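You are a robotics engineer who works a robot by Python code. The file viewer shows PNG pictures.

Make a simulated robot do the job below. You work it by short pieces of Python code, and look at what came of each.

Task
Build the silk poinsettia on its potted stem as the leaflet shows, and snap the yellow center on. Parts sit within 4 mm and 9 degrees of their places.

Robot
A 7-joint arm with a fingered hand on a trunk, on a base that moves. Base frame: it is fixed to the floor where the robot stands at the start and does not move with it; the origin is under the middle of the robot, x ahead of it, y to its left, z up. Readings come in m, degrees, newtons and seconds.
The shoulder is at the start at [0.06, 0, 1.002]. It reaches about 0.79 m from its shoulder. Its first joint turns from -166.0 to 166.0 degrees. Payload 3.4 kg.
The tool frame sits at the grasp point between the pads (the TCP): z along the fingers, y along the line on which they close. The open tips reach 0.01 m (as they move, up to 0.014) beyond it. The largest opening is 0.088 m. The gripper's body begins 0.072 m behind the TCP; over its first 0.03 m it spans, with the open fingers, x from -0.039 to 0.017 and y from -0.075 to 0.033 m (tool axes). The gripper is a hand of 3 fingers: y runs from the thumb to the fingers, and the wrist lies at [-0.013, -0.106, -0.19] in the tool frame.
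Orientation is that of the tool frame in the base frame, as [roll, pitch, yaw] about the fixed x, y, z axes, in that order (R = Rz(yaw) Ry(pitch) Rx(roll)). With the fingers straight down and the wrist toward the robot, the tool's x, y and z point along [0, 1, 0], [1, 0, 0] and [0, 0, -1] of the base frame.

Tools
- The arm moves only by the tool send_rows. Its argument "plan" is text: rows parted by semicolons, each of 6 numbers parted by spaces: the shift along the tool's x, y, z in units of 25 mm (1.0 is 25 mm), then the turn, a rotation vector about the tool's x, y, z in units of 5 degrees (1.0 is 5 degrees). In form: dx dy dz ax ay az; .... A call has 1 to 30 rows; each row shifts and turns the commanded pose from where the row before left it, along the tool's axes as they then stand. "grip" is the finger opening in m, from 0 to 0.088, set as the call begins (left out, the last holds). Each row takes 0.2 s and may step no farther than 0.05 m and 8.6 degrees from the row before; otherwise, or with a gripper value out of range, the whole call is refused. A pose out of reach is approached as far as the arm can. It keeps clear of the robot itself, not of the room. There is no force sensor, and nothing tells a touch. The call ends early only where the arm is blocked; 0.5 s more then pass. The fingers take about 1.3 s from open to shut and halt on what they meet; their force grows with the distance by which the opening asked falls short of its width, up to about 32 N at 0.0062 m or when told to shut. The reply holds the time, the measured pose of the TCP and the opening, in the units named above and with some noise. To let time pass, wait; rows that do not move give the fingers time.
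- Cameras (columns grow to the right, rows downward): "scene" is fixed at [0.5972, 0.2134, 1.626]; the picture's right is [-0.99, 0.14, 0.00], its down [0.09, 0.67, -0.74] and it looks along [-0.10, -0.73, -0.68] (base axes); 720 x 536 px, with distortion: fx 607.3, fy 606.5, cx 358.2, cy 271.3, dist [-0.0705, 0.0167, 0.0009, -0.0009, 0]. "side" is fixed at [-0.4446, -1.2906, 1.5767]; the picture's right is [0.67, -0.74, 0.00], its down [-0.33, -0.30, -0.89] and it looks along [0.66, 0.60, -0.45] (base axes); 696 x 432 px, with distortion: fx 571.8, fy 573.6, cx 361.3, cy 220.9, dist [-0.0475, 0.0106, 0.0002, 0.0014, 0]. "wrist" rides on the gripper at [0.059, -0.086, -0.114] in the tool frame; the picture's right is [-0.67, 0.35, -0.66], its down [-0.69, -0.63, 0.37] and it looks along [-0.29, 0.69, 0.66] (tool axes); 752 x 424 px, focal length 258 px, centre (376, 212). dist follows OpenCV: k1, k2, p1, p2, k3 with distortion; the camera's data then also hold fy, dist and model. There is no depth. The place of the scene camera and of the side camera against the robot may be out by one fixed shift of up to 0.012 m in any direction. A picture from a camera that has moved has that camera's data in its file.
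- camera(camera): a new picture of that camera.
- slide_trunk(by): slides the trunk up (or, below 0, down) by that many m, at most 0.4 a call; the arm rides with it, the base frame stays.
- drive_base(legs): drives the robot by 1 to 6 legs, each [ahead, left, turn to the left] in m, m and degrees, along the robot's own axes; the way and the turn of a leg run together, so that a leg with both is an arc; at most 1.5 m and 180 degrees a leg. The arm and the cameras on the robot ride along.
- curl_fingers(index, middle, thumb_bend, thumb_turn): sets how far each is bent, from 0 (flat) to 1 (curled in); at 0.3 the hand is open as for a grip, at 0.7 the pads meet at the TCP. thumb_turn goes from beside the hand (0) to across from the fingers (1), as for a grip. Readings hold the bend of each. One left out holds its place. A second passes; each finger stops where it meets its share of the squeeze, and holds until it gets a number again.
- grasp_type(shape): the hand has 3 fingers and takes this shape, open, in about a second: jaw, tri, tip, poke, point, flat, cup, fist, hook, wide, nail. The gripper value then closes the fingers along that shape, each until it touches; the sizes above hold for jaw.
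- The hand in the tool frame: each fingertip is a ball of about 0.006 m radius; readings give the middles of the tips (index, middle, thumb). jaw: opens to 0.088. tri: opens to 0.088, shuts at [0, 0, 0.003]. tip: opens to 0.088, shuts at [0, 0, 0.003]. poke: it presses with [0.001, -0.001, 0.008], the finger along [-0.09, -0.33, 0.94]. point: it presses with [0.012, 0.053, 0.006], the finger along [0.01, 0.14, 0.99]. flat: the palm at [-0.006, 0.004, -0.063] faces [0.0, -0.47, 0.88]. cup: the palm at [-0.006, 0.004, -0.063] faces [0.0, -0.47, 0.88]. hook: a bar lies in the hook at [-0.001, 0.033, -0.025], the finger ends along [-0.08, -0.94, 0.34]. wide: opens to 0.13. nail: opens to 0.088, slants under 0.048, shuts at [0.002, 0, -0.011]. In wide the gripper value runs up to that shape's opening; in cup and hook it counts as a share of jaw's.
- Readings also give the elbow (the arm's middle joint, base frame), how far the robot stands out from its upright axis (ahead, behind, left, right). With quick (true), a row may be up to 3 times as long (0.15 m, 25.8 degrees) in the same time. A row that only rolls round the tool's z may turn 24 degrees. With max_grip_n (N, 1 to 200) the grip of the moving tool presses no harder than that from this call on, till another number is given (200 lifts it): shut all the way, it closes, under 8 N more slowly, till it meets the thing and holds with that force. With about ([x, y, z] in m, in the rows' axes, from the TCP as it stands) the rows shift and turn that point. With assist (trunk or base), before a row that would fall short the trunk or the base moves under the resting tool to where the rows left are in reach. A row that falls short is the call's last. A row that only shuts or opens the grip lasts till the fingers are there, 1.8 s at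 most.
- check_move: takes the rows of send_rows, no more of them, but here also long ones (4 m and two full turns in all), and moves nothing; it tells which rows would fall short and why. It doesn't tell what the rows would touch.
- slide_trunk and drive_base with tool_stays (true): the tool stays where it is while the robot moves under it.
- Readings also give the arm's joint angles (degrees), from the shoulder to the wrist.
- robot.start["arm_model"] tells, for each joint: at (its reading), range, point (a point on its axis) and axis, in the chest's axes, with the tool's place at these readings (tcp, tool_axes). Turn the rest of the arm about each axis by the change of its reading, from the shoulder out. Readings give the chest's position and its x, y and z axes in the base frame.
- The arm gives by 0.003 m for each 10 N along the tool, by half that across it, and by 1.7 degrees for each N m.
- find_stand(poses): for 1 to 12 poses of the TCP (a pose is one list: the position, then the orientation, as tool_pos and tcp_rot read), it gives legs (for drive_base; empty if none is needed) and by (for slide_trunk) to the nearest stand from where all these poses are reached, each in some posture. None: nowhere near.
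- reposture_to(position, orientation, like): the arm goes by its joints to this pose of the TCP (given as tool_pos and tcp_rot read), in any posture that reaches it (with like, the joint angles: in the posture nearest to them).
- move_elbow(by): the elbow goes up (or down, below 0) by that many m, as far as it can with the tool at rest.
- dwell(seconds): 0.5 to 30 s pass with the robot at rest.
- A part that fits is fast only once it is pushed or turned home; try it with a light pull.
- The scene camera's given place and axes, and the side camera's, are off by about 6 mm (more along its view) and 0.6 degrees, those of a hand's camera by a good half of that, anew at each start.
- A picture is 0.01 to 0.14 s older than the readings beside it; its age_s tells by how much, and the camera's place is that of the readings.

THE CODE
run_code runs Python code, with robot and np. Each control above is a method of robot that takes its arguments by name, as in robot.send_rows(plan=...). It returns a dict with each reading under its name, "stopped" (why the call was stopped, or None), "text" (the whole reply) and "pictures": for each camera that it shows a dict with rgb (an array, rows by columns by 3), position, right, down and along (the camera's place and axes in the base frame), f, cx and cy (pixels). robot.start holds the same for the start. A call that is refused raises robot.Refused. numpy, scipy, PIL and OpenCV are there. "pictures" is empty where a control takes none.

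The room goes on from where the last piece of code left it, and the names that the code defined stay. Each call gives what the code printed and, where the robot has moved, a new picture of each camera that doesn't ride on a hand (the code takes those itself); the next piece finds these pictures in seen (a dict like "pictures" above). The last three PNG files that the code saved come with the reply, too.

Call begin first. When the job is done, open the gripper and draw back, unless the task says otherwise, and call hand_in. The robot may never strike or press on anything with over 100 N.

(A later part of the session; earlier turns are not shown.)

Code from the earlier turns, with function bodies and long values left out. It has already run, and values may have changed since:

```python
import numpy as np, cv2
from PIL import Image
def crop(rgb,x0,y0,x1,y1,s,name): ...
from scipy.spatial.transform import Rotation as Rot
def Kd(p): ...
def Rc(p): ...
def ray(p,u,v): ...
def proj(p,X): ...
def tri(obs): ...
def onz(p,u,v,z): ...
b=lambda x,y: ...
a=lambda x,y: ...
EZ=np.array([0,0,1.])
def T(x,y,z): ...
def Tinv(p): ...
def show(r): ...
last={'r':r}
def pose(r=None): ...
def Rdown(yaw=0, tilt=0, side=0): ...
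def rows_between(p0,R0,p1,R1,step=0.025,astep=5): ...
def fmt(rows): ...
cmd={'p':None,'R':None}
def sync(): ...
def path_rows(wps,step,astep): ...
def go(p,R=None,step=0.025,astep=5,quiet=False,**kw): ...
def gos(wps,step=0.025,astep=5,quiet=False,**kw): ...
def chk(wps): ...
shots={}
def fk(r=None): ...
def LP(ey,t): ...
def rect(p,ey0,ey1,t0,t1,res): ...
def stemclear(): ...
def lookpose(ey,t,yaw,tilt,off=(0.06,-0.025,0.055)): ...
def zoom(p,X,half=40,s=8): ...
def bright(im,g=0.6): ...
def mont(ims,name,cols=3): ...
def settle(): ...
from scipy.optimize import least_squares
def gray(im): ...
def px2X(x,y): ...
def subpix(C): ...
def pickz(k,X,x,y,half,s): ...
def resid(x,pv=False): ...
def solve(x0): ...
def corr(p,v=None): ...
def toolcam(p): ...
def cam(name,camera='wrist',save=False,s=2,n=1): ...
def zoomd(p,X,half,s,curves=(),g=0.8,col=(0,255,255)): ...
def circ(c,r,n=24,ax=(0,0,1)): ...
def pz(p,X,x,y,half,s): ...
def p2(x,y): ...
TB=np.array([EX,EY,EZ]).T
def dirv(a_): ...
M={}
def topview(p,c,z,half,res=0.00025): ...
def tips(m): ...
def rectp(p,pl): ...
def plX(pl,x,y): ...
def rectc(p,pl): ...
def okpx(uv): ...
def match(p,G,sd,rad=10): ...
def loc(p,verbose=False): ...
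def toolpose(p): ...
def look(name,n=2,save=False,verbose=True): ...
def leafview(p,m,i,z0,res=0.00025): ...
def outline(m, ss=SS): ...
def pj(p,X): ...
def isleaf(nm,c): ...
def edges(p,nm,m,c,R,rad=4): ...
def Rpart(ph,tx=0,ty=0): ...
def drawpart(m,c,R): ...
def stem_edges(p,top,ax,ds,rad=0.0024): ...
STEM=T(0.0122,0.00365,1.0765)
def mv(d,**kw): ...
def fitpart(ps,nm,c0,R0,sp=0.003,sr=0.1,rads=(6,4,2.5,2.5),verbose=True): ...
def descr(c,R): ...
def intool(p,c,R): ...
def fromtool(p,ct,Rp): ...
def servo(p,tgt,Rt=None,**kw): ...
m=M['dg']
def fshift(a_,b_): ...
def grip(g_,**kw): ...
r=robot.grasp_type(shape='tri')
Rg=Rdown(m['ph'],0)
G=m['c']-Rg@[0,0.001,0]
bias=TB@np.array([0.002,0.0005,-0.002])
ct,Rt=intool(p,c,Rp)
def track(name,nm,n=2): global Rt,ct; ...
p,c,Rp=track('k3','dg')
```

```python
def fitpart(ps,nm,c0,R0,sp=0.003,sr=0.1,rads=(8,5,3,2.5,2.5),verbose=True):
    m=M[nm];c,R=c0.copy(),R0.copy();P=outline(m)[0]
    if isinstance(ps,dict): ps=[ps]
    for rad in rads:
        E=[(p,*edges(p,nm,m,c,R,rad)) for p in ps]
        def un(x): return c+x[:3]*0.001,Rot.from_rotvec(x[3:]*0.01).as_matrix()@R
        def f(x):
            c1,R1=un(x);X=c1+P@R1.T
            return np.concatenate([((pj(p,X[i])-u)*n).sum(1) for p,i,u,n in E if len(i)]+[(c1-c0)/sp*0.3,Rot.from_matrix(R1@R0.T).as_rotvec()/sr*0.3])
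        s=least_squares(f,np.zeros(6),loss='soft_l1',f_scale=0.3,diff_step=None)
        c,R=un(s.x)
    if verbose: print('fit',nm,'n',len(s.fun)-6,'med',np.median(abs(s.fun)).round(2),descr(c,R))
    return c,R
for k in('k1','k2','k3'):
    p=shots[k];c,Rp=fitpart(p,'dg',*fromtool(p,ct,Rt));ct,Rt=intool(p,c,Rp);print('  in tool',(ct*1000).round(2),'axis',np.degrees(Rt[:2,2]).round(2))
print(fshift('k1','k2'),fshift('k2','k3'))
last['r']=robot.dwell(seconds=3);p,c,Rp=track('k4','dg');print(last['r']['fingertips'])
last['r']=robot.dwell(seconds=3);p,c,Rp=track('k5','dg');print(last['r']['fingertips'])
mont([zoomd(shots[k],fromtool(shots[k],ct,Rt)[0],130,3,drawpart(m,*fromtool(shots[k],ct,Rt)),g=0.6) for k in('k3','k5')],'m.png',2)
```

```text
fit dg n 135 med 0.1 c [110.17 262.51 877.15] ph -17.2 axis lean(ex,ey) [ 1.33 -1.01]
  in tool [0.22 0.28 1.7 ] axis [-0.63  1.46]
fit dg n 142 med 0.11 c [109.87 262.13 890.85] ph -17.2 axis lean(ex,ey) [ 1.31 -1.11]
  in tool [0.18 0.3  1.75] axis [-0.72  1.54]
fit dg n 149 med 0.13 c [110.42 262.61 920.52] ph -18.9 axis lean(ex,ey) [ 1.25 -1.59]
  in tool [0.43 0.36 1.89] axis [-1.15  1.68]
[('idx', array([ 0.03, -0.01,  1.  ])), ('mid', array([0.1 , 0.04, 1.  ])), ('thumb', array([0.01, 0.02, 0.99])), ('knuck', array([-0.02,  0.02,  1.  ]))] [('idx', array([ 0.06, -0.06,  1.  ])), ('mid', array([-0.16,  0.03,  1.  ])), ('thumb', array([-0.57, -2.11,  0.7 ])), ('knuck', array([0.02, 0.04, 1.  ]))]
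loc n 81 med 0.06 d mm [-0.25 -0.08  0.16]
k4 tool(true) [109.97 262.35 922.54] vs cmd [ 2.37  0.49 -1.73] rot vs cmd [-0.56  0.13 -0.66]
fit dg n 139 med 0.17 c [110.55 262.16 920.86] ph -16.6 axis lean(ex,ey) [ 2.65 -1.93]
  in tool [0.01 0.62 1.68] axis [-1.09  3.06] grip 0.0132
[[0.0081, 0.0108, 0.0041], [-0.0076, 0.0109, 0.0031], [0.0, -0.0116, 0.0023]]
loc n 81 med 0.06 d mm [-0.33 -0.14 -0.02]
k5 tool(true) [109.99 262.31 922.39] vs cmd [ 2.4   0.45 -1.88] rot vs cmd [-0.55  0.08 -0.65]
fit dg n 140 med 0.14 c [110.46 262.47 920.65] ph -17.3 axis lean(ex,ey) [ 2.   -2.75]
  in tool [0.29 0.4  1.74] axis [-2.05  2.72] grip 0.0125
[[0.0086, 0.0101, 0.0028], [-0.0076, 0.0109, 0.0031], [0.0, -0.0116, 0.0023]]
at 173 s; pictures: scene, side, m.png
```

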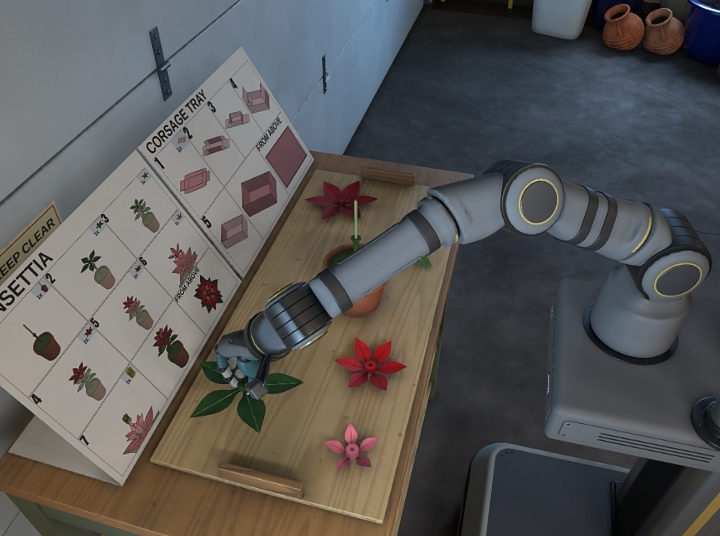

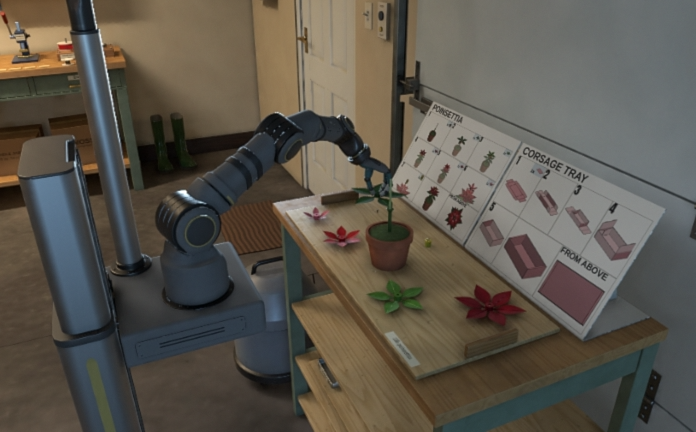

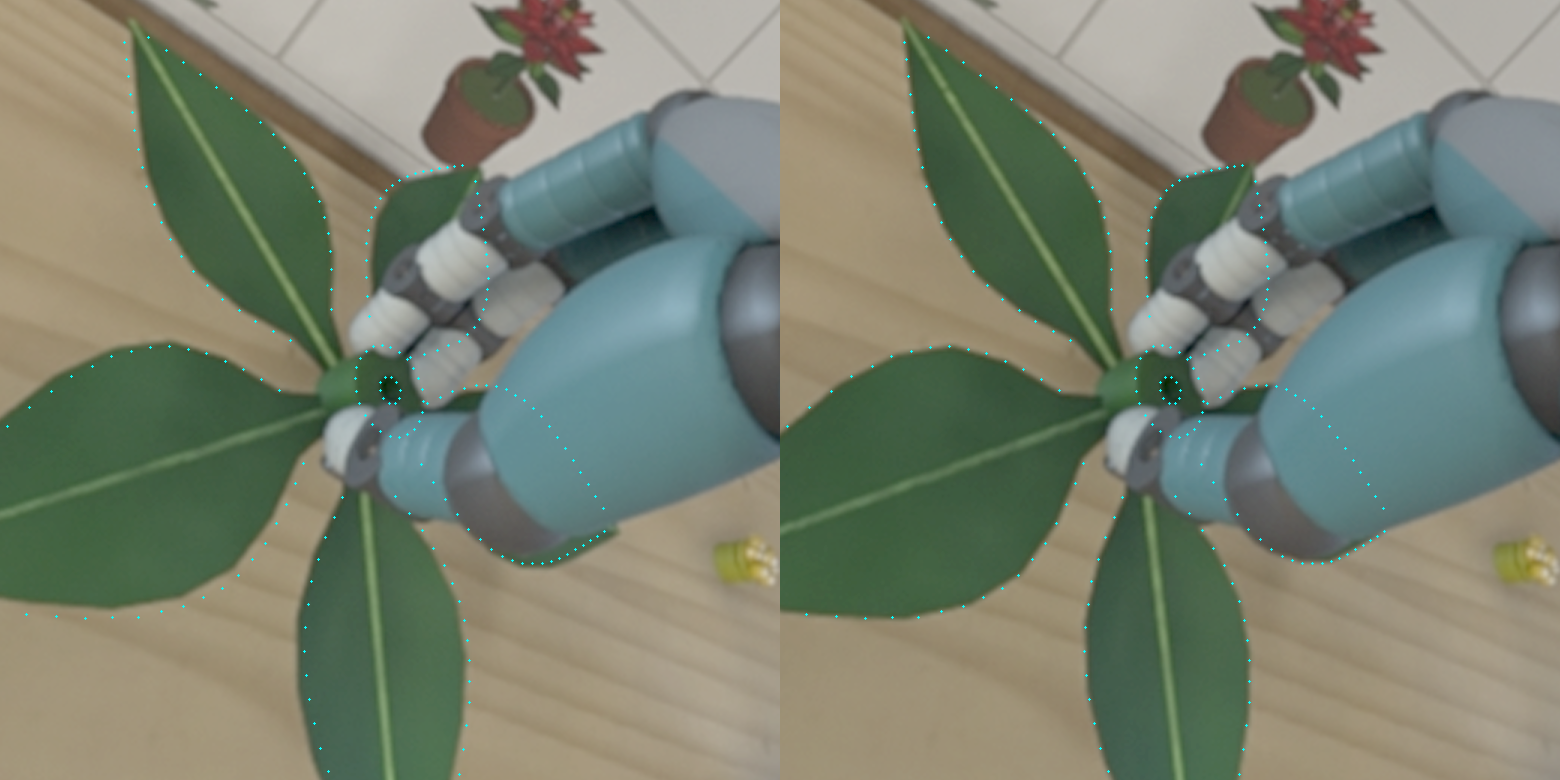

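```python
mv([0,0,-0.033],step=0.005);settle()
def quick(nm,name='q'):
    global ct,Rt
    p=cam(name,n=1);c,Rp=fitpart(p,nm,*fromtool(p,ct,Rt),verbose=False,rads=(6,3,2.5));ct,Rt=intool(p,c,Rp)
    print(last['r']['time_s'],'in tool',(ct*1000).round(2),'axis',np.degrees(Rt[:2,2]).round(2),'yaw',np.degrees(np.arctan2(Rt[0,0],Rt[1,0])).round(2),'grip',last['r']['grip_width'],last['r']['bend'])
for i in range(12):
    settle();quick('dg')
```

```text
at [0.1101 0.2626 0.8911] err mm [ 2.5  0.8 -0.2] deg [-0.55  0.46 -0.59] grip 0.0125 j [-16.6, 60.0, 30.4, 59.2, -68.5, 55.8, 82.5]
175.4 in tool [0.32 0.41 1.61] axis [-2.08  2.59] yaw 0.39 grip 0.0125 [0.66, 0.66, 0.63, 1.0]
175.9 in tool [0.32 0.4  1.6 ] axis [-2.11  2.63] yaw 0.39 grip 0.0125 [0.66, 0.66, 0.63, 1.0]
176.4 in tool [0.33 0.22 1.65] axis [-1.81  2.18] yaw -2.44 grip 0.0128 [0.66, 0.66, 0.63, 1.0]
177.0 in tool [0.34 0.19 1.64] axis [-1.76  2.13] yaw -2.79 grip 0.0128 [0.66, 0.66, 0.63, 1.0]
177.5 in tool [0.35 0.18 1.63] axis [-1.77  2.17] yaw -2.79 grip 0.0128 [0.66, 0.66, 0.63, 1.0]
178.0 in tool [0.35 0.17 1.6 ] axis [-1.78  2.17] yaw -2.8 grip 0.0128 [0.66, 0.66, 0.63, 1.0]
178.5 in tool [0.08 0.2  1.63] axis [-1.49  2.3 ] yaw -0.97 grip 0.0128 [0.66, 0.66, 0.63, 1.0]
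179.0 in tool [0.09 0.19 1.61] axis [-1.48  2.27] yaw -0.96 grip 0.0128 [0.66, 0.66, 0.63, 1.0]
179.5 in tool [0.09 0.19 1.61] axis [-1.49  2.28] yaw -0.96 grip 0.0128 [0.66, 0.66, 0.63, 1.0]
180.0 in tool [0.09 0.19 1.6 ] axis [-1.5   2.31] yaw -0.97 grip 0.0128 [0.66, 0.66, 0.63, 1.0]
180.5 in tool [0.09 0.2  1.61] axis [-1.51  2.33] yaw -0.97 grip 0.0128 [0.66, 0.66, 0.63, 1.0]
181.0 in tool [0.09 0.21 1.6 ] axis [-1.52  2.33] yaw -0.98 grip 0.0128 [0.66, 0.66, 0.63, 1.0]
at 181 s; pictures: scene, side
```

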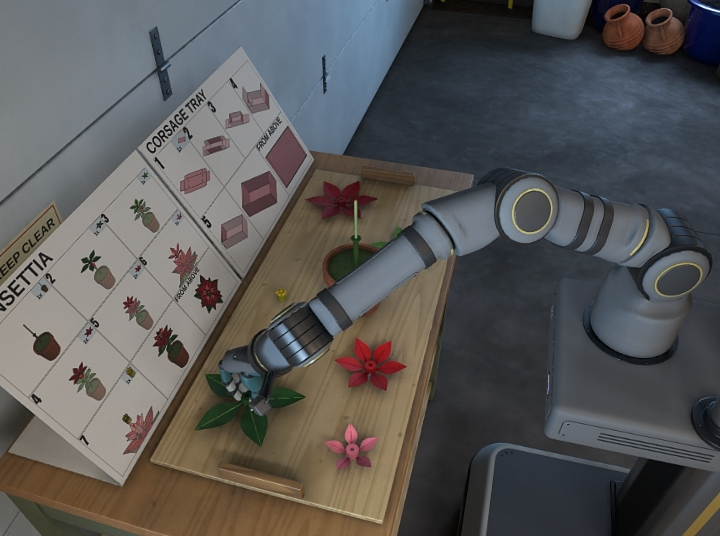

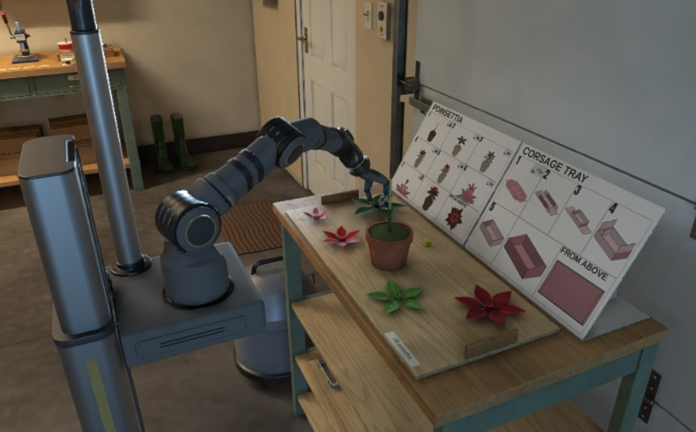

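```python
def place_cmd(p,c,Rp,ctgt,ph=None,gain=1.0):
    # command pose that brings the part's top centre to ctgt, its axis upright and its phase to ph
    t,R=toolpose(p);Rt_=TB.T@Rp
    if ph is None: ph=np.degrees(np.arctan2(Rt_[1,0],Rt_[0,0]))
    dR=Rpart(ph)@Rp.T;Rn=dR@R;tn=ctgt-dR@(c-t)
    return cmd['p']+gain*(tn-t),dR@cmd['R']
go(T(0.11,0.26,1.125),None,step=0.015)
go(STEM+EZ*0.045-bias,None,step=0.015);settle()
p,c,Rp=track('a0','dg')
go(*place_cmd(p,c,Rp,STEM+EZ*0.028,-18),step=0.004,astep=1.5);settle()
p,c,Rp=track('a1','dg');print('bottom off',TB.T@(c-Rp[:,2]*0.013-STEM)*1000)
im=Image.fromarray(bright(p['rgb'],0.8));im.resize((1504,848),Image.LANCZOS).save('w.png')
sc=cam('sc','scene',n=3);sd=cam('sd','side',n=3)
mont([zoomd(sc,STEM,60,6),zoomd(sd,STEM,60,6)],'m.png',2)
```

```text
at [0.1105 0.2613 1.1002] err mm [  0.5   1.3 -24.8] deg [-0.58 -0.04 -0.1 ] grip 0.0131 j [-27.2, 59.7, 31.5, 15.6, -57.2, 83.0, 50.7]
at [0.0107 0.0027 1.1011] err mm [  0.5  -0.4 -22.4] deg [-0.51 -0.1  -0.1 ] grip 0.0124 j [32.1, 1.1, 36.5, 102.1, -19.7, 43.4, 32.1]
loc n 105 med 0.08 d mm [ 0.19 -0.32 -0.53]
a0 tool(true) [  10.65    4.42 1101.13] vs cmd [  0.45   1.27 -22.37] rot vs cmd [-0.35 -0.31 -0.1 ]
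fit dg n 132 med 0.22 c [  11.1     4.21 1099.65] ph -14.3 axis lean(ex,ey) [ 0.26 -5.14]
  in tool [-0.07  0.48  1.48] axis [-4.56  2.06] grip 0.0124
at [0.0121 0.0037 1.1071] err mm [  0.8   1.  -21.2] deg [ 0.02  0.01 -0.2 ] grip 0.0122 j [29.3, 2.6, 37.9, 100.4, -31.0, 48.2, 42.9]
loc n 99 med 0.08 d mm [-0.67  0.2   0.05]
a1 tool(true) [  11.42    4.37 1105.02] vs cmd [  0.09   1.63 -23.31] rot vs cmd [-0.05 -0.15 -0.2 ]
fit dg n 134 med 0.18 c [  11.92    4.34 1103.46] ph -20.0 axis lean(ex,ey) [-0.12 -0.33]
  in tool [0.27 0.43 1.55] axis [-4.64  1.78] grip 0.0122
bottom off [-0.2486  0.7683 13.9605]
at 192 s; pictures: scene, side, w.png, m.png
```

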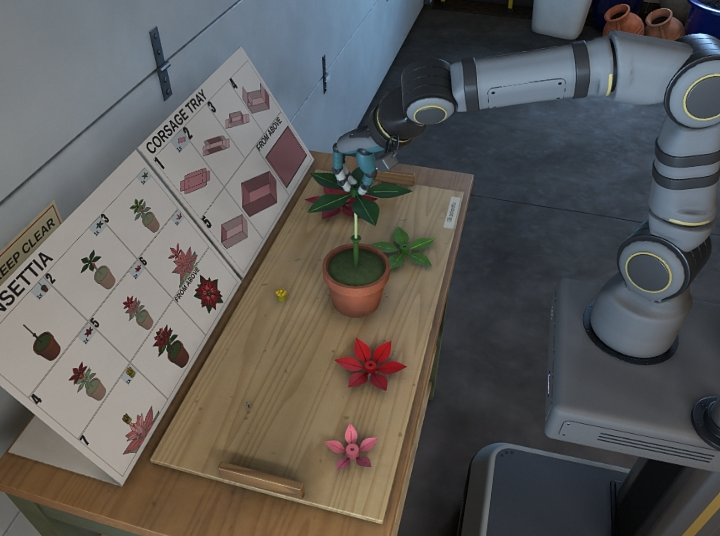

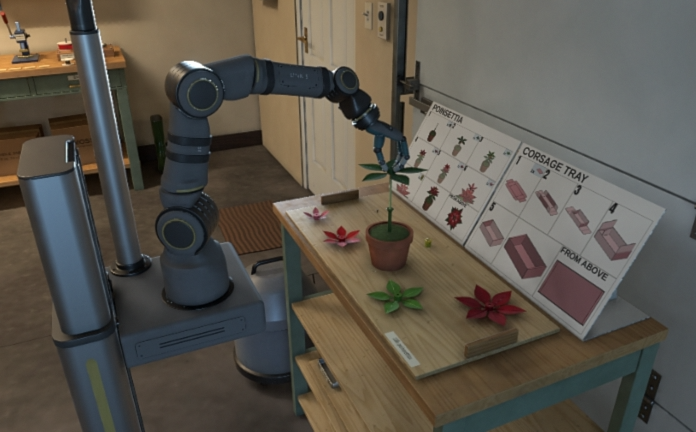

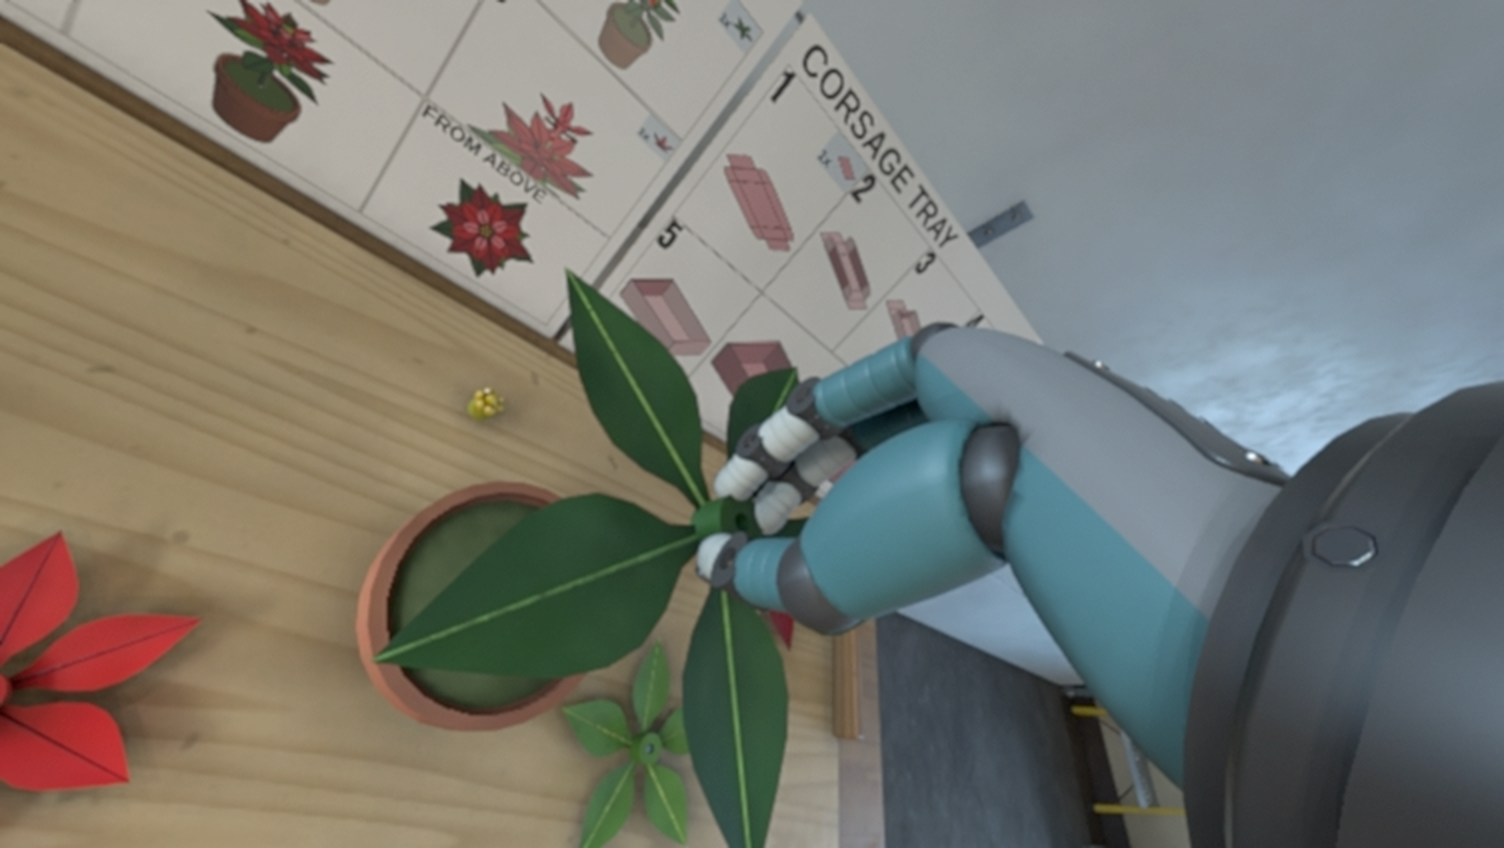

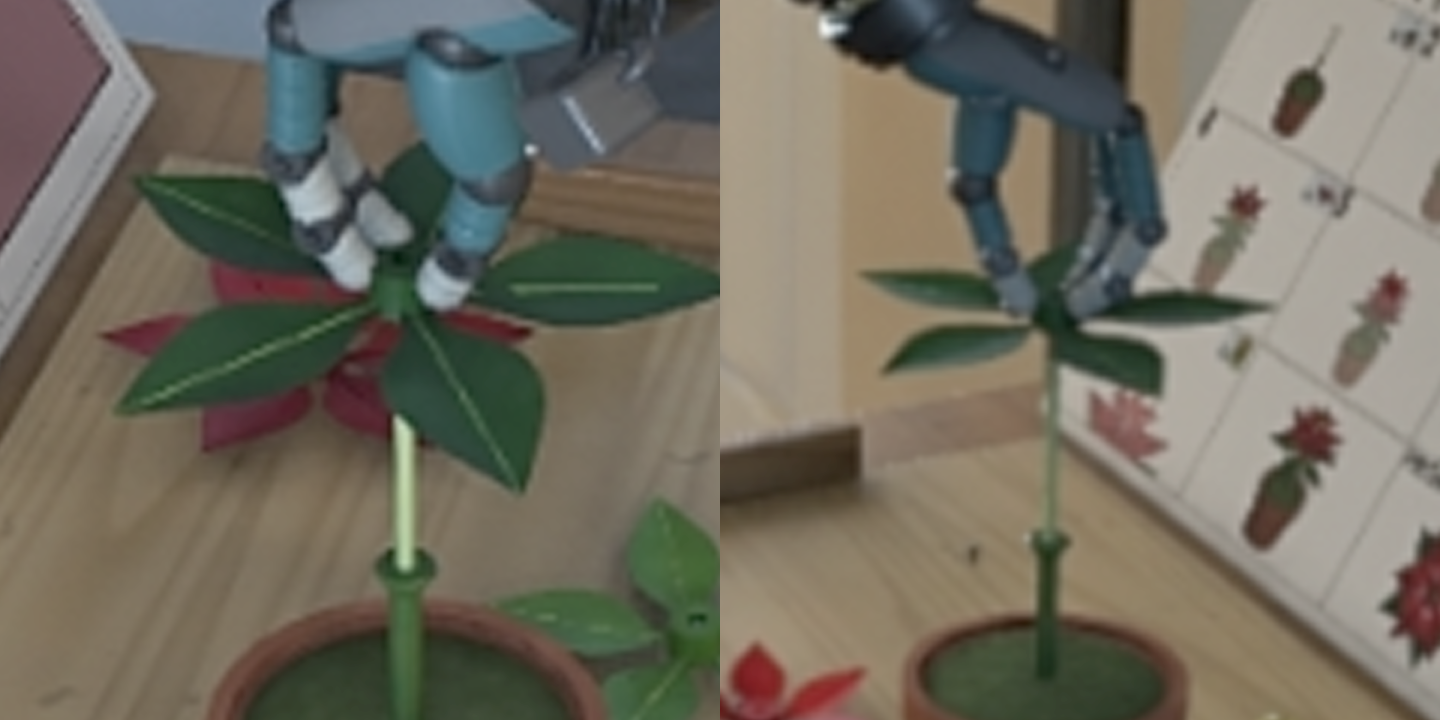

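```python
cmd['p']=cmd['p']-EZ*0.0218
def gos(wps,step=0.025,astep=5,quiet=False,**kw):
    rows,p,R=path_rows(wps,step,astep)
    for i in range(0,len(rows),30):
        r=robot.send_rows(plan=fmt(rows[i:i+30]),**kw);last['r']=r
        if r['stopped']:
            print('STOPPED',r['stopped'],r['text']);sync();raise RuntimeError('stopped')
    cmd['p'],cmd['R']=p,R
    pm,Rm=pose()
    if not quiet: print('at',Tinv(pm),'err mm',np.round((Tinv(pm)-Tinv(p))*1000,1),'grip',r['grip_width'],'j',r['joint angles'])
    if np.linalg.norm(pm-p)>0.009:
        print('SHORT',Tinv(pm),Tinv(p),r['text']);sync();raise RuntimeError('short')
    return r
def tr(nm,name='a',n=1):
    global ct,Rt
    p=look(name,n=n,verbose=False);c,Rp=fitpart(p,nm,*fromtool(p,ct,Rt),verbose=False);ct,Rt=intool(p,c,Rp);t,R=toolpose(p)
    Rq=TB.T@Rp
    print('t %.1f'%last['r']['time_s'],'bottom-stem',(TB.T@(c-Rp[:,2]*0.013-STEM)*1000).round(2),'ph %.1f'%np.degrees(np.arctan2(Rq[1,0],Rq[0,0])),'lean',np.degrees(Rq[:2,2]).round(1),'| in tool',(ct*1000).round(2),np.degrees(Rt[:2,2]).round(1),'| vs cmd',(TB.T@(t-cmd['p'])*1000).round(1),last['r']['grip_width'])
    return p,c,Rp
p,c,Rp=tr('dg')
go(*place_cmd(p,c,Rp,STEM+EZ*0.019,-18),step=0.003,astep=1.5,quiet=True);settle();p,c,Rp=tr('dg')
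go(*place_cmd(p,c,Rp,STEM+EZ*0.0155,-18),step=0.002,astep=1.5,quiet=True);settle();p,c,Rp=tr('dg')
```

```text
t 191.8 bottom-stem [-0.26  0.84 14.07] ph -20.0 lean [-0.1 -0.3] | in tool [0.28 0.41 1.53] [-4.6  1.8] | vs cmd [ 0.1  1.7 -1.4] 0.0122
t 193.2 bottom-stem [-0.32 -0.62  5.65] ph -18.2 lean [-0.3  0.2] | in tool [0.3  0.42 1.53] [-4.6  1.7] | vs cmd [-0.3  1.1 -1.8] 0.0122
t 194.7 bottom-stem [0.04 0.44 3.  ] ph -18.2 lean [ 0.3 -0.1] | in tool [0.26 0.44 1.6 ] [-4.6  1.7] | vs cmd [-0.2  1.5 -1.2] 0.0122
at 195 s; pictures: scene, side
```

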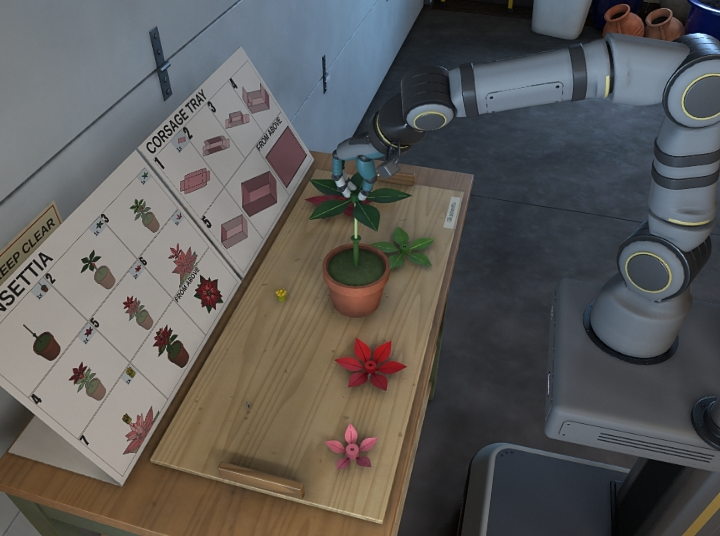

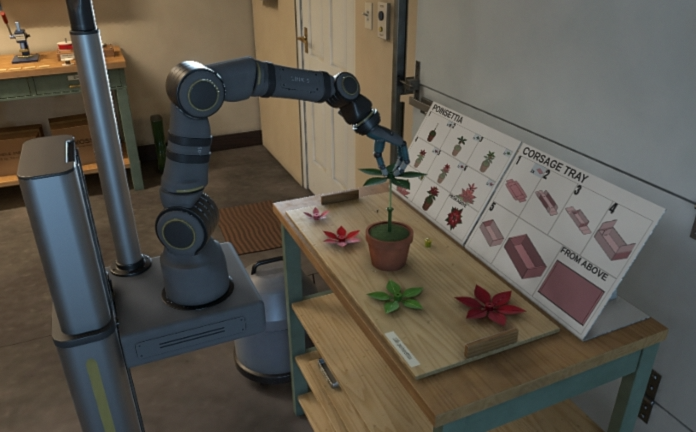

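```python
SC0=cam('sc0','scene',n=4);SD0=cam('sd0','side',n=4)
def tshift(A,B,box,rad=5):
    x0,y0,x1,y1=box;m_=subpix(cv2.matchTemplate(gray(B)[y0-rad:y1+rad,x0-rad:x1+rad],gray(A)[y0:y1,x0:x1],cv2.TM_CCOEFF_NORMED))
    return None if m_ is None else np.round([m_[0]-rad,m_[1]-rad,m_[2]],2)
def potchk():
    s_=robot.camera(camera='scene')['pictures']['scene']['rgb'];d_=robot.camera(camera='side')['pictures']['side']['rgb']
    print('    pot px: collar',tshift(SC0['rgb'],s_,(348,233,365,256)),'body',tshift(SC0['rgb'],s_,(322,280,392,320)),'side',tshift(SD0['rgb'],d_,(362,228,418,272)))
mv([0,-0.0003,-0.0015],quiet=True);settle();p,c,Rp=tr('dg');potchk()
for i in range(4):
    z0=ct[2];mv([0,0,-0.0015],quiet=True);settle();p,c,Rp=tr('dg');potchk()
    if ct[2]<z0-0.0005: break
```

```text
t 195.8 bottom-stem [-0.26 -0.27  1.7 ] ph -18.2 lean [ 0.1 -0. ] | in tool [0.24 0.43 1.61] [-4.6  1.7] | vs cmd [-0.5  1.2 -1. ] 0.0122
    pot px: collar [ 0.   -0.03  1.  ] body [-0.   -0.01  1.  ] side [-0.  0.  1.]
t 196.9 bottom-stem [-0.2   0.29  0.7 ] ph -18.8 lean [1.9 0.3] | in tool [0.53 1.14 1.6 ] [-3.7  3.3] | vs cmd [-0.8  1.8 -0.5] 0.0122
    pot px: collar [ 0.   -0.03  1.  ] body [-0.01 -0.01  1.  ] side [0.   0.01 1.  ]
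t 197.9 bottom-stem [ 0.47  0.3  -1.66] ph -18.9 lean [2.  0.6] | in tool [0.5  1.18 1.64] [-3.4  3.3] | vs cmd [-0.2  1.9 -1.3] 0.0122
    pot px: collar [-0.   -0.02  1.  ] body [-0. -0.  1.] side [-0. -0.  1.]
t 199.0 bottom-stem [ 0.25 -0.25 -2.3 ] ph -19.0 lean [2.3 1.9] | in tool [0.38 0.85 1.54] [-2.1  3.1] | vs cmd [ 0.   1.6 -0.6] 0.0123
    pot px: collar [-0.02 -0.03  1.  ] body [-0.02 -0.02  1.  ] side [0.01 0.01 1.  ]
t 200.2 bottom-stem [ 0.05 -0.52 -4.32] ph -18.6 lean [2.2 0.9] | in tool [0.4  0.91 1.57] [-3.1  3.3] | vs cmd [-0.2  1.1 -1.1] 0.0124
    pot px: collar [-0.01 -0.03  1.  ] body [-0.   -0.01  1.  ] side [0. 0. 1.]
at 200 s; pictures: scene, side
```

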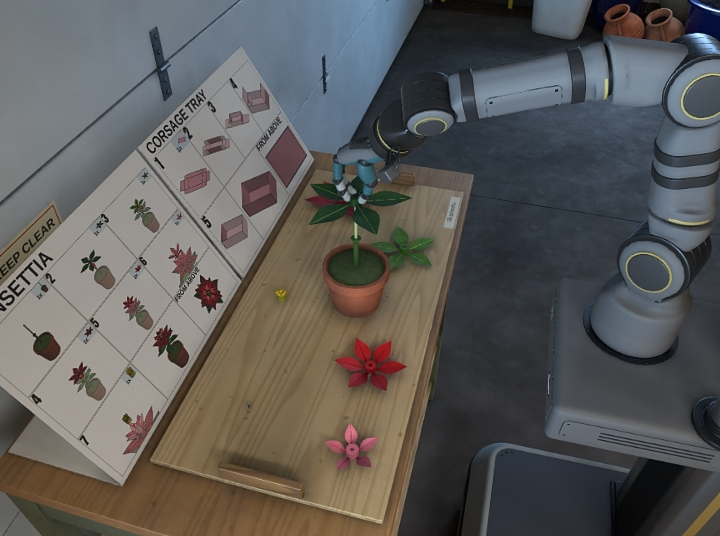

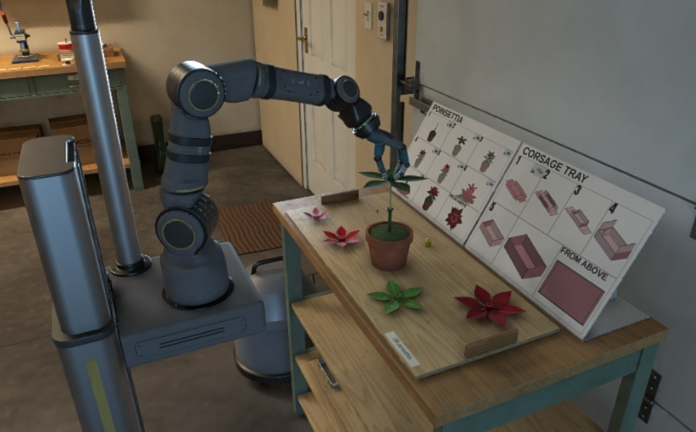

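```python
def stepdown(nm,dz,ph,gl=0.5,gr=0.5,step=0.002):
    global p,c,Rp
    t,R=toolpose(p);mid=c-Rp[:,2]*0.0065
    dR=Rot.from_rotvec(gr*Rot.from_matrix(Rpart(ph)@Rp.T).as_rotvec()).as_matrix()
    lat=STEM-mid;lat[2]=0
    tn=mid+gl*lat-EZ*dz-dR@(mid-t)
    go(cmd['p']+(tn-t),dR@cmd['R'],step=step,astep=1.5,quiet=True);settle();p,c,Rp=tr(nm);potchk()
for dz in(0.003,0.004,0.005,0.006):
    z0=ct[2];stepdown('dg',dz,-18)
    if ct[2]<z0-0.0005: break
mont([zoomd(p,c,60,6,[circ(STEM,0.0024,12)],g=0.6),zoomd(cam('sc','scene',n=3),STEM,45,8)],'m.png',2)
```

```text
t 201.7 bottom-stem [-0.16 -0.68 -7.81] ph -17.9 lean [1.  0.2] | in tool [0.4  1.   1.62] [-3.5  3.4] | vs cmd [-0.5  0.7 -1.5] 0.0124
    pot px: collar [-0.01 -0.02  1.  ] body [-0.   -0.02  1.  ] side [ 0.01 -0.01  1.  ]
t 203.1 bottom-stem [  0.31   0.16 -11.53] ph -18.0 lean [0.7 0.3] | in tool [0.21 0.87 1.64] [-3.3  3.4] | vs cmd [ 0.1  1.4 -1.2] 0.0114
    pot px: collar [-0.26  0.09  0.98] body [-0.19  0.11  0.99] side [ 0.04 -0.08  1.  ]
t 204.6 bottom-stem [  0.48  -0.02 -17.48] ph -19.2 lean [0.7 0.2] | in tool [0.5  0.68 1.98] [-2.9  3.5] | vs cmd [ 0.6  1.  -1.8] 0.0105
    pot px: collar [-0.38  0.33  0.92] body [-0.25  0.15  0.99] side [ 0.04 -0.12  1.  ]
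t 206.3 bottom-stem [  0.03   0.58 -22.59] ph -18.8 lean [ 0.2 -0. ] | in tool [0.49 0.86 1.97] [-3.1  3.7] | vs cmd [ 0.1  1.6 -0.9] 0.0105
    pot px: collar [-0.38  0.51  0.85] body [-0.2   0.21  0.99] side [ 0.   -0.13  1.  ]
at 206 s; pictures: scene, side, m.png
```

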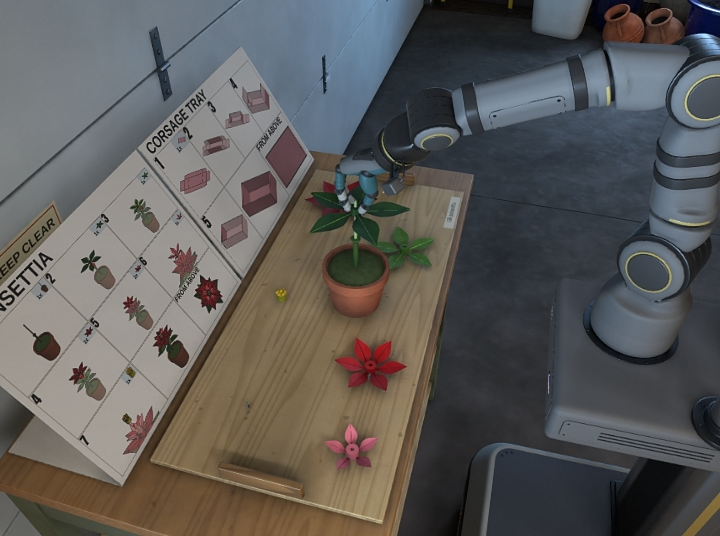

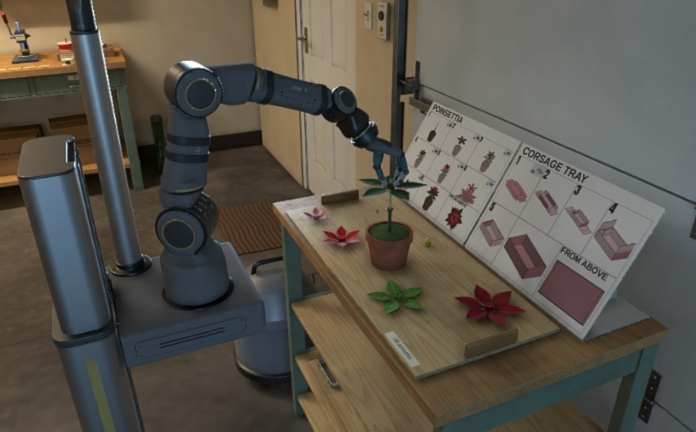

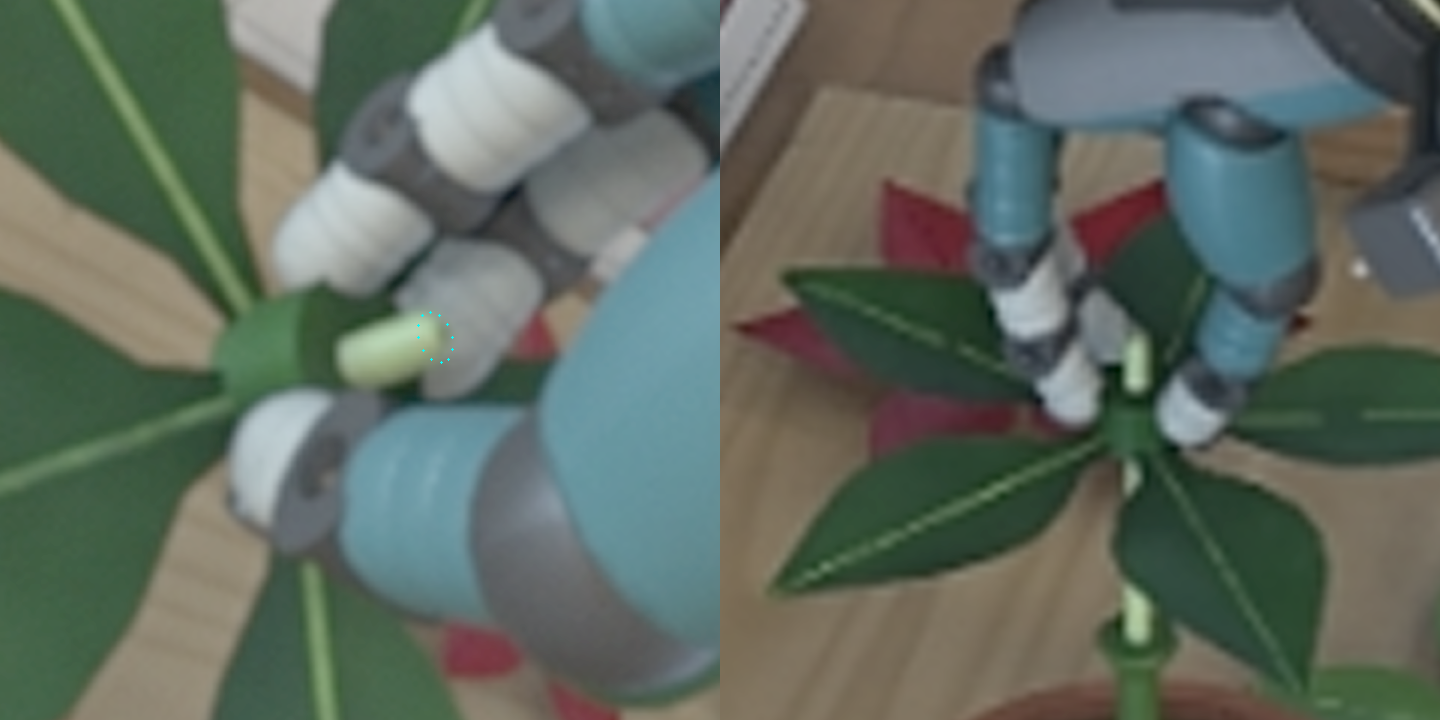

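```python
STEM0=STEM.copy();STEM=STEM+TB@np.array([0.0003,0.0003,0])
for dz in(0.009,0.009,0.009,0.008,0.006,0.004):
    z0=ct[2];stepdown('dg',dz,-18,step=0.003)
    if ct[2]<z0-0.0007: break
mont([zoomd(p,c,60,6,[circ(STEM,0.0024,12)],g=0.6),zoomd(cam('sc','scene',n=3),c,45,8),zoomd(cam('sd','side',n=3),c,45,8)],'m.png',3)
```

```text
t 208.0 bottom-stem [ -0.33   0.37 -31.44] ph -19.0 lean [-1.5 -0.8] | in tool [0.38 0.8  1.61] [-4.4  2.4] | vs cmd [-0.3  1.7 -1.1] 0.0117
    pot px: collar [-0.65  1.07  0.62] body [-0.17  0.23  0.99] side [-0.01 -0.12  1.  ]
t 209.6 bottom-stem [ -0.62  -0.19 -40.27] ph -16.4 lean [ 0.2 -0.5] | in tool [-0.04  0.77  1.42] [-4.   3.2] | vs cmd [-0.4  1.7 -1.2] 0.0133
    pot px: collar [-0.42  1.03  0.41] body [-0.19  0.18  0.99] side [-0.   -0.11  1.  ]
t 211.3 bottom-stem [ -0.54   0.17 -49.23] ph -17.5 lean [ 0.8 -0.1] | in tool [0.04 0.61 1.64] [-3.6  3.8] | vs cmd [-0.3  1.9 -0.9] 0.012
    pot px: collar [-1.35 -2.01  0.4 ] body [-0.19  0.18  0.99] side [ 0.   -0.11  1.  ]
t 212.7 bottom-stem [  0.13  -0.02 -57.37] ph -17.0 lean [0.4 0. ] | in tool [-0.11  0.46  1.66] [-4.   3.6] | vs cmd [ 0.2  1.9 -1. ] 0.0119
    pot px: collar [-0.81  0.48  0.47] body [-0.19  0.2   0.99] side [ 0.01 -0.12  1.  ]
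t 214.3 bottom-stem [  0.29  -0.17 -63.07] ph -19.4 lean [-0.4  0.6] | in tool [0.26 0.55 1.83] [-3.5  3.1] | vs cmd [ 0.1  1.6 -0.5] 0.0114
    pot px: collar None body [-0.23  0.21  0.99] side [ 0.01 -0.13  1.  ]
t 215.5 bottom-stem [  0.29   0.27 -66.96] ph -18.7 lean [-0.3  0.4] | in tool [0.04 0.4  1.7 ] [-3.2  3.1] | vs cmd [ 0.4  2.1 -0.6] 0.0113
    pot px: collar None body [-0.29  0.28  0.98] side [ 0.02 -0.16  1.  ]
at 215 s; pictures: scene, side
```

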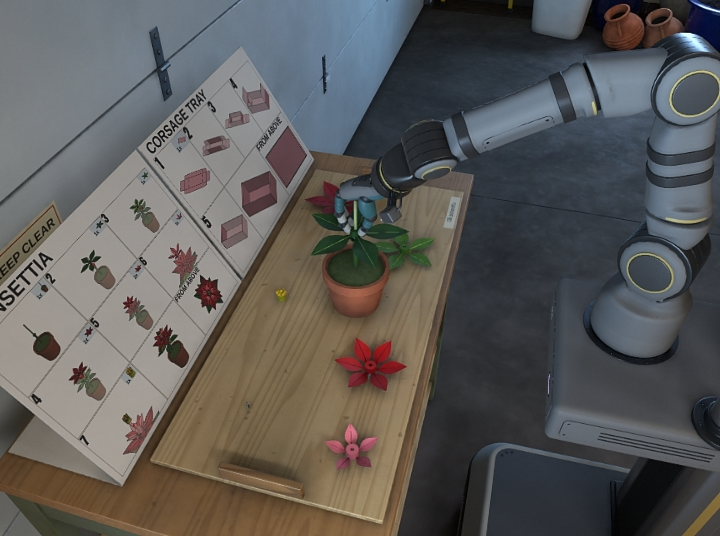

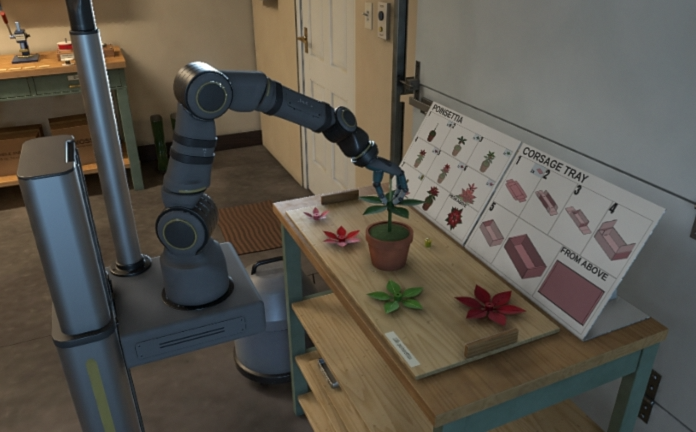

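```python
for dz in(0.003,0.002,0.0015,0.0015,0.0015):
    zb=c[2];stepdown('dg',dz,-18,step=0.001)
    if zb-c[2]<dz*0.35 and (c[2]-0.013-STEM[2])<-0.070: break
mont([zoomd(p,c,60,5,g=0.6),zoomd(cam('sc','scene',n=3),c+EZ*0.01,50,6),zoomd(cam('sd','side',n=3),c+EZ*0.01,50,6)],'m.png',3)
```

```text
t 217.2 bottom-stem [  0.36   0.02 -70.88] ph -18.6 lean [ 0.1 -0.1] | in tool [0.29 0.25 1.65] [-3.5  3.1] | vs cmd [ 0.8  1.6 -1.5] 0.0113
    pot px: collar None body [-0.28  0.23  0.99] side [ 0.02 -0.14  1.  ]
t 218.6 bottom-stem [  0.14  -0.37 -72.79] ph -18.7 lean [-0.1 -0.6] | in tool [0.39 0.35 1.68] [-4.   3.1] | vs cmd [ 0.6  1.1 -1.4] 0.0113
    pot px: collar None body [-0.25  0.22  0.99] side [ 0.03 -0.12  1.  ]
t 220.1 bottom-stem [ -0.33  -0.11 -73.17] ph -16.9 lean [ 0.6 -0.5] | in tool [0.12 0.56 1.2 ] [-4.1  4.1] | vs cmd [ 0.2  1.4 -0.8] 0.0126
    pot px: collar None body [-0.26  0.23  0.99] side [ 0.02 -0.14  1.  ]
at 220 s; pictures: scene, side, m.png
```

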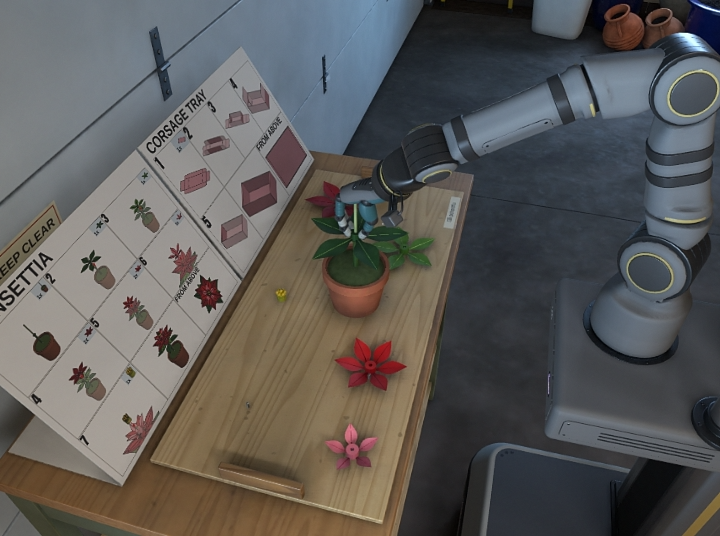

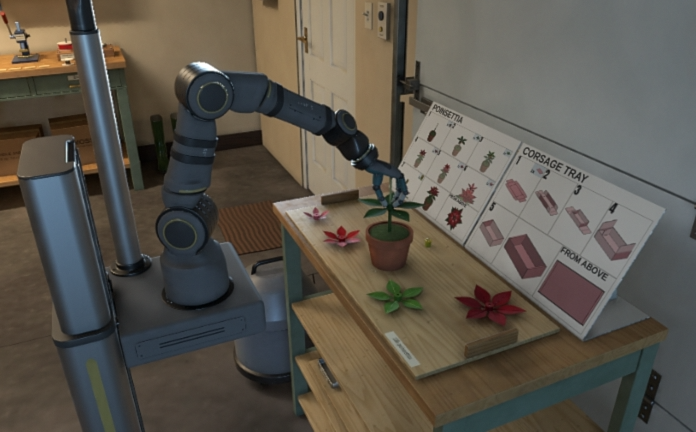

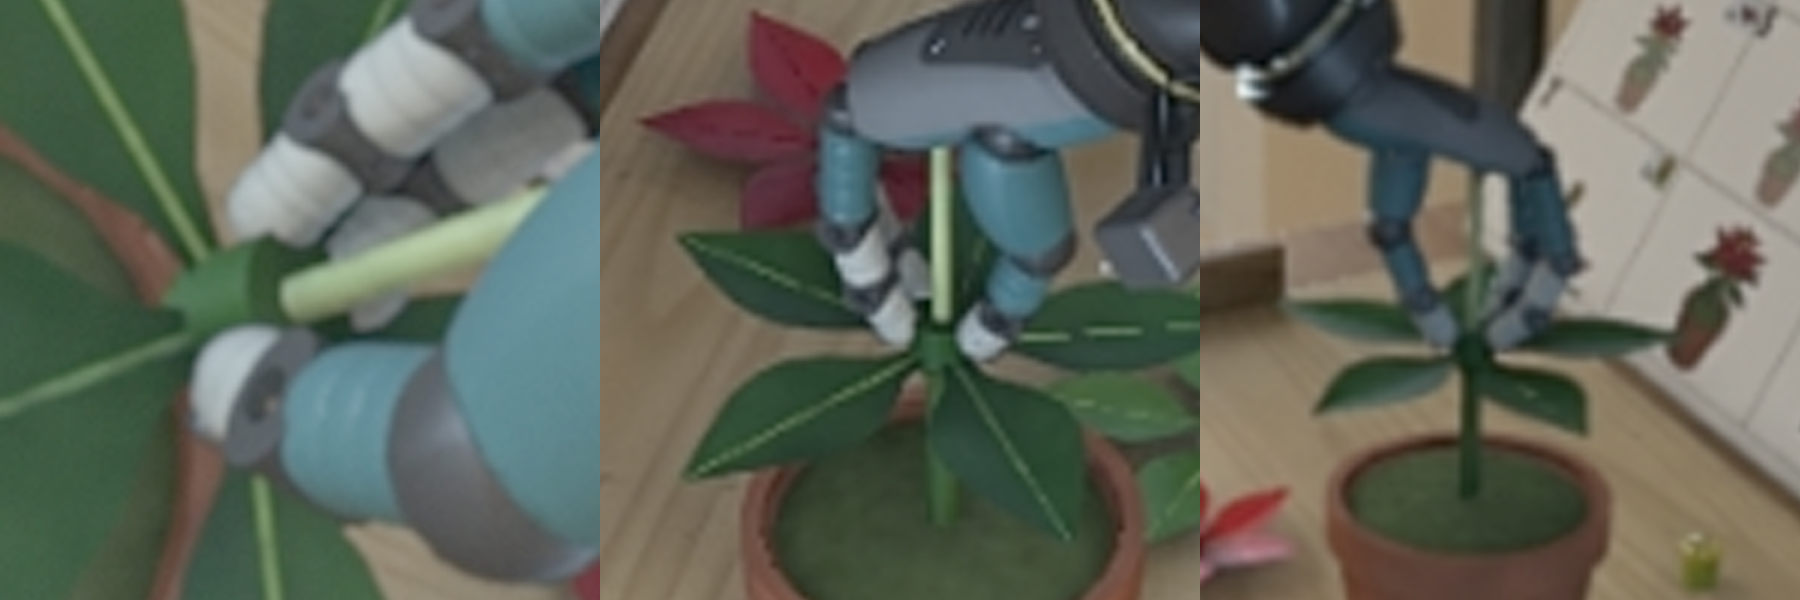

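```python
mv([0,0,0.0007],quiet=True)
grip(0.028);p=look('r0');c,Rp=fitpart(p,'dg',c,Rp)
mv([0,0,0.02],step=0.003);settle();p=look('r1');c,Rp=fitpart(p,'dg',c,Rp)
mv([0,0,0.065],step=0.008);grip(0.06);p=look('r2',save=True);c,Rp=fitpart(p,'dg',c,Rp);potchk()
placed={'dg':(c,Rp)}
```

```text
grip 0.0247 [[0.0065, 0.0173, 0.003], [-0.0069, 0.016, 0.0033], [-0.0001, -0.0152, 0.0005]]
loc n 82 med 0.07 d mm [-0.01  1.55 -1.03]
r0 tool(true) [  12.44    3.76 1017.4 ] vs cmd [ 0.95  1.27 -1.59] rot vs cmd [-0.39 -0.62 -0.21]
fit dg n 121 med 0.19 c [  12.65    3.84 1016.31] ph -16.5 axis lean(ex,ey) [ 0.5  -0.56]
at [0.0125 0.0024 1.038 ] err mm [ 1.  -0.1 -1. ] grip 0.0291 j [27.7, 4.6, 35.6, 111.7, -40.2, 34.4, 51.3]
loc n 82 med 0.06 d mm [ 0.06 -0.18  0.17]
r1 tool(true) [  11.79    4.33 1037.39] vs cmd [ 0.3   1.84 -1.6 ] rot vs cmd [-0.4  -0.6  -0.22]
fit dg n 133 med 0.15 c [  12.81    3.64 1016.03] ph -16.3 axis lean(ex,ey) [ 0.31 -0.48]
at [0.0115 0.0022 1.1045] err mm [-0.  -0.3  0.5] grip 0.0291 j [28.4, 0.4, 35.3, 103.3, -27.9, 43.3, 38.3]
grip 0.0576 [[0.0066, 0.0368, 0.0028], [-0.0069, 0.0353, 0.0025], [0.0003, -0.0367, 0.002]]
loc n 100 med 0.07 d mm [-0.76 -1.1  -0.52]
r2 tool(true) [  11.44    4.13 1103.56] vs cmd [-0.06  1.64 -0.43] rot vs cmd [-0.38 -0.58 -0.2 ]
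fit dg n 161 med 0.11 c [  13.02    3.46 1015.67] ph -16.3 axis lean(ex,ey) [ 0.34 -0.49]
    pot px: collar None body [-0.26  0.23  0.99] side [ 0.02 -0.15  1.  ]
at 229 s; pictures: scene, side, r2.png
```

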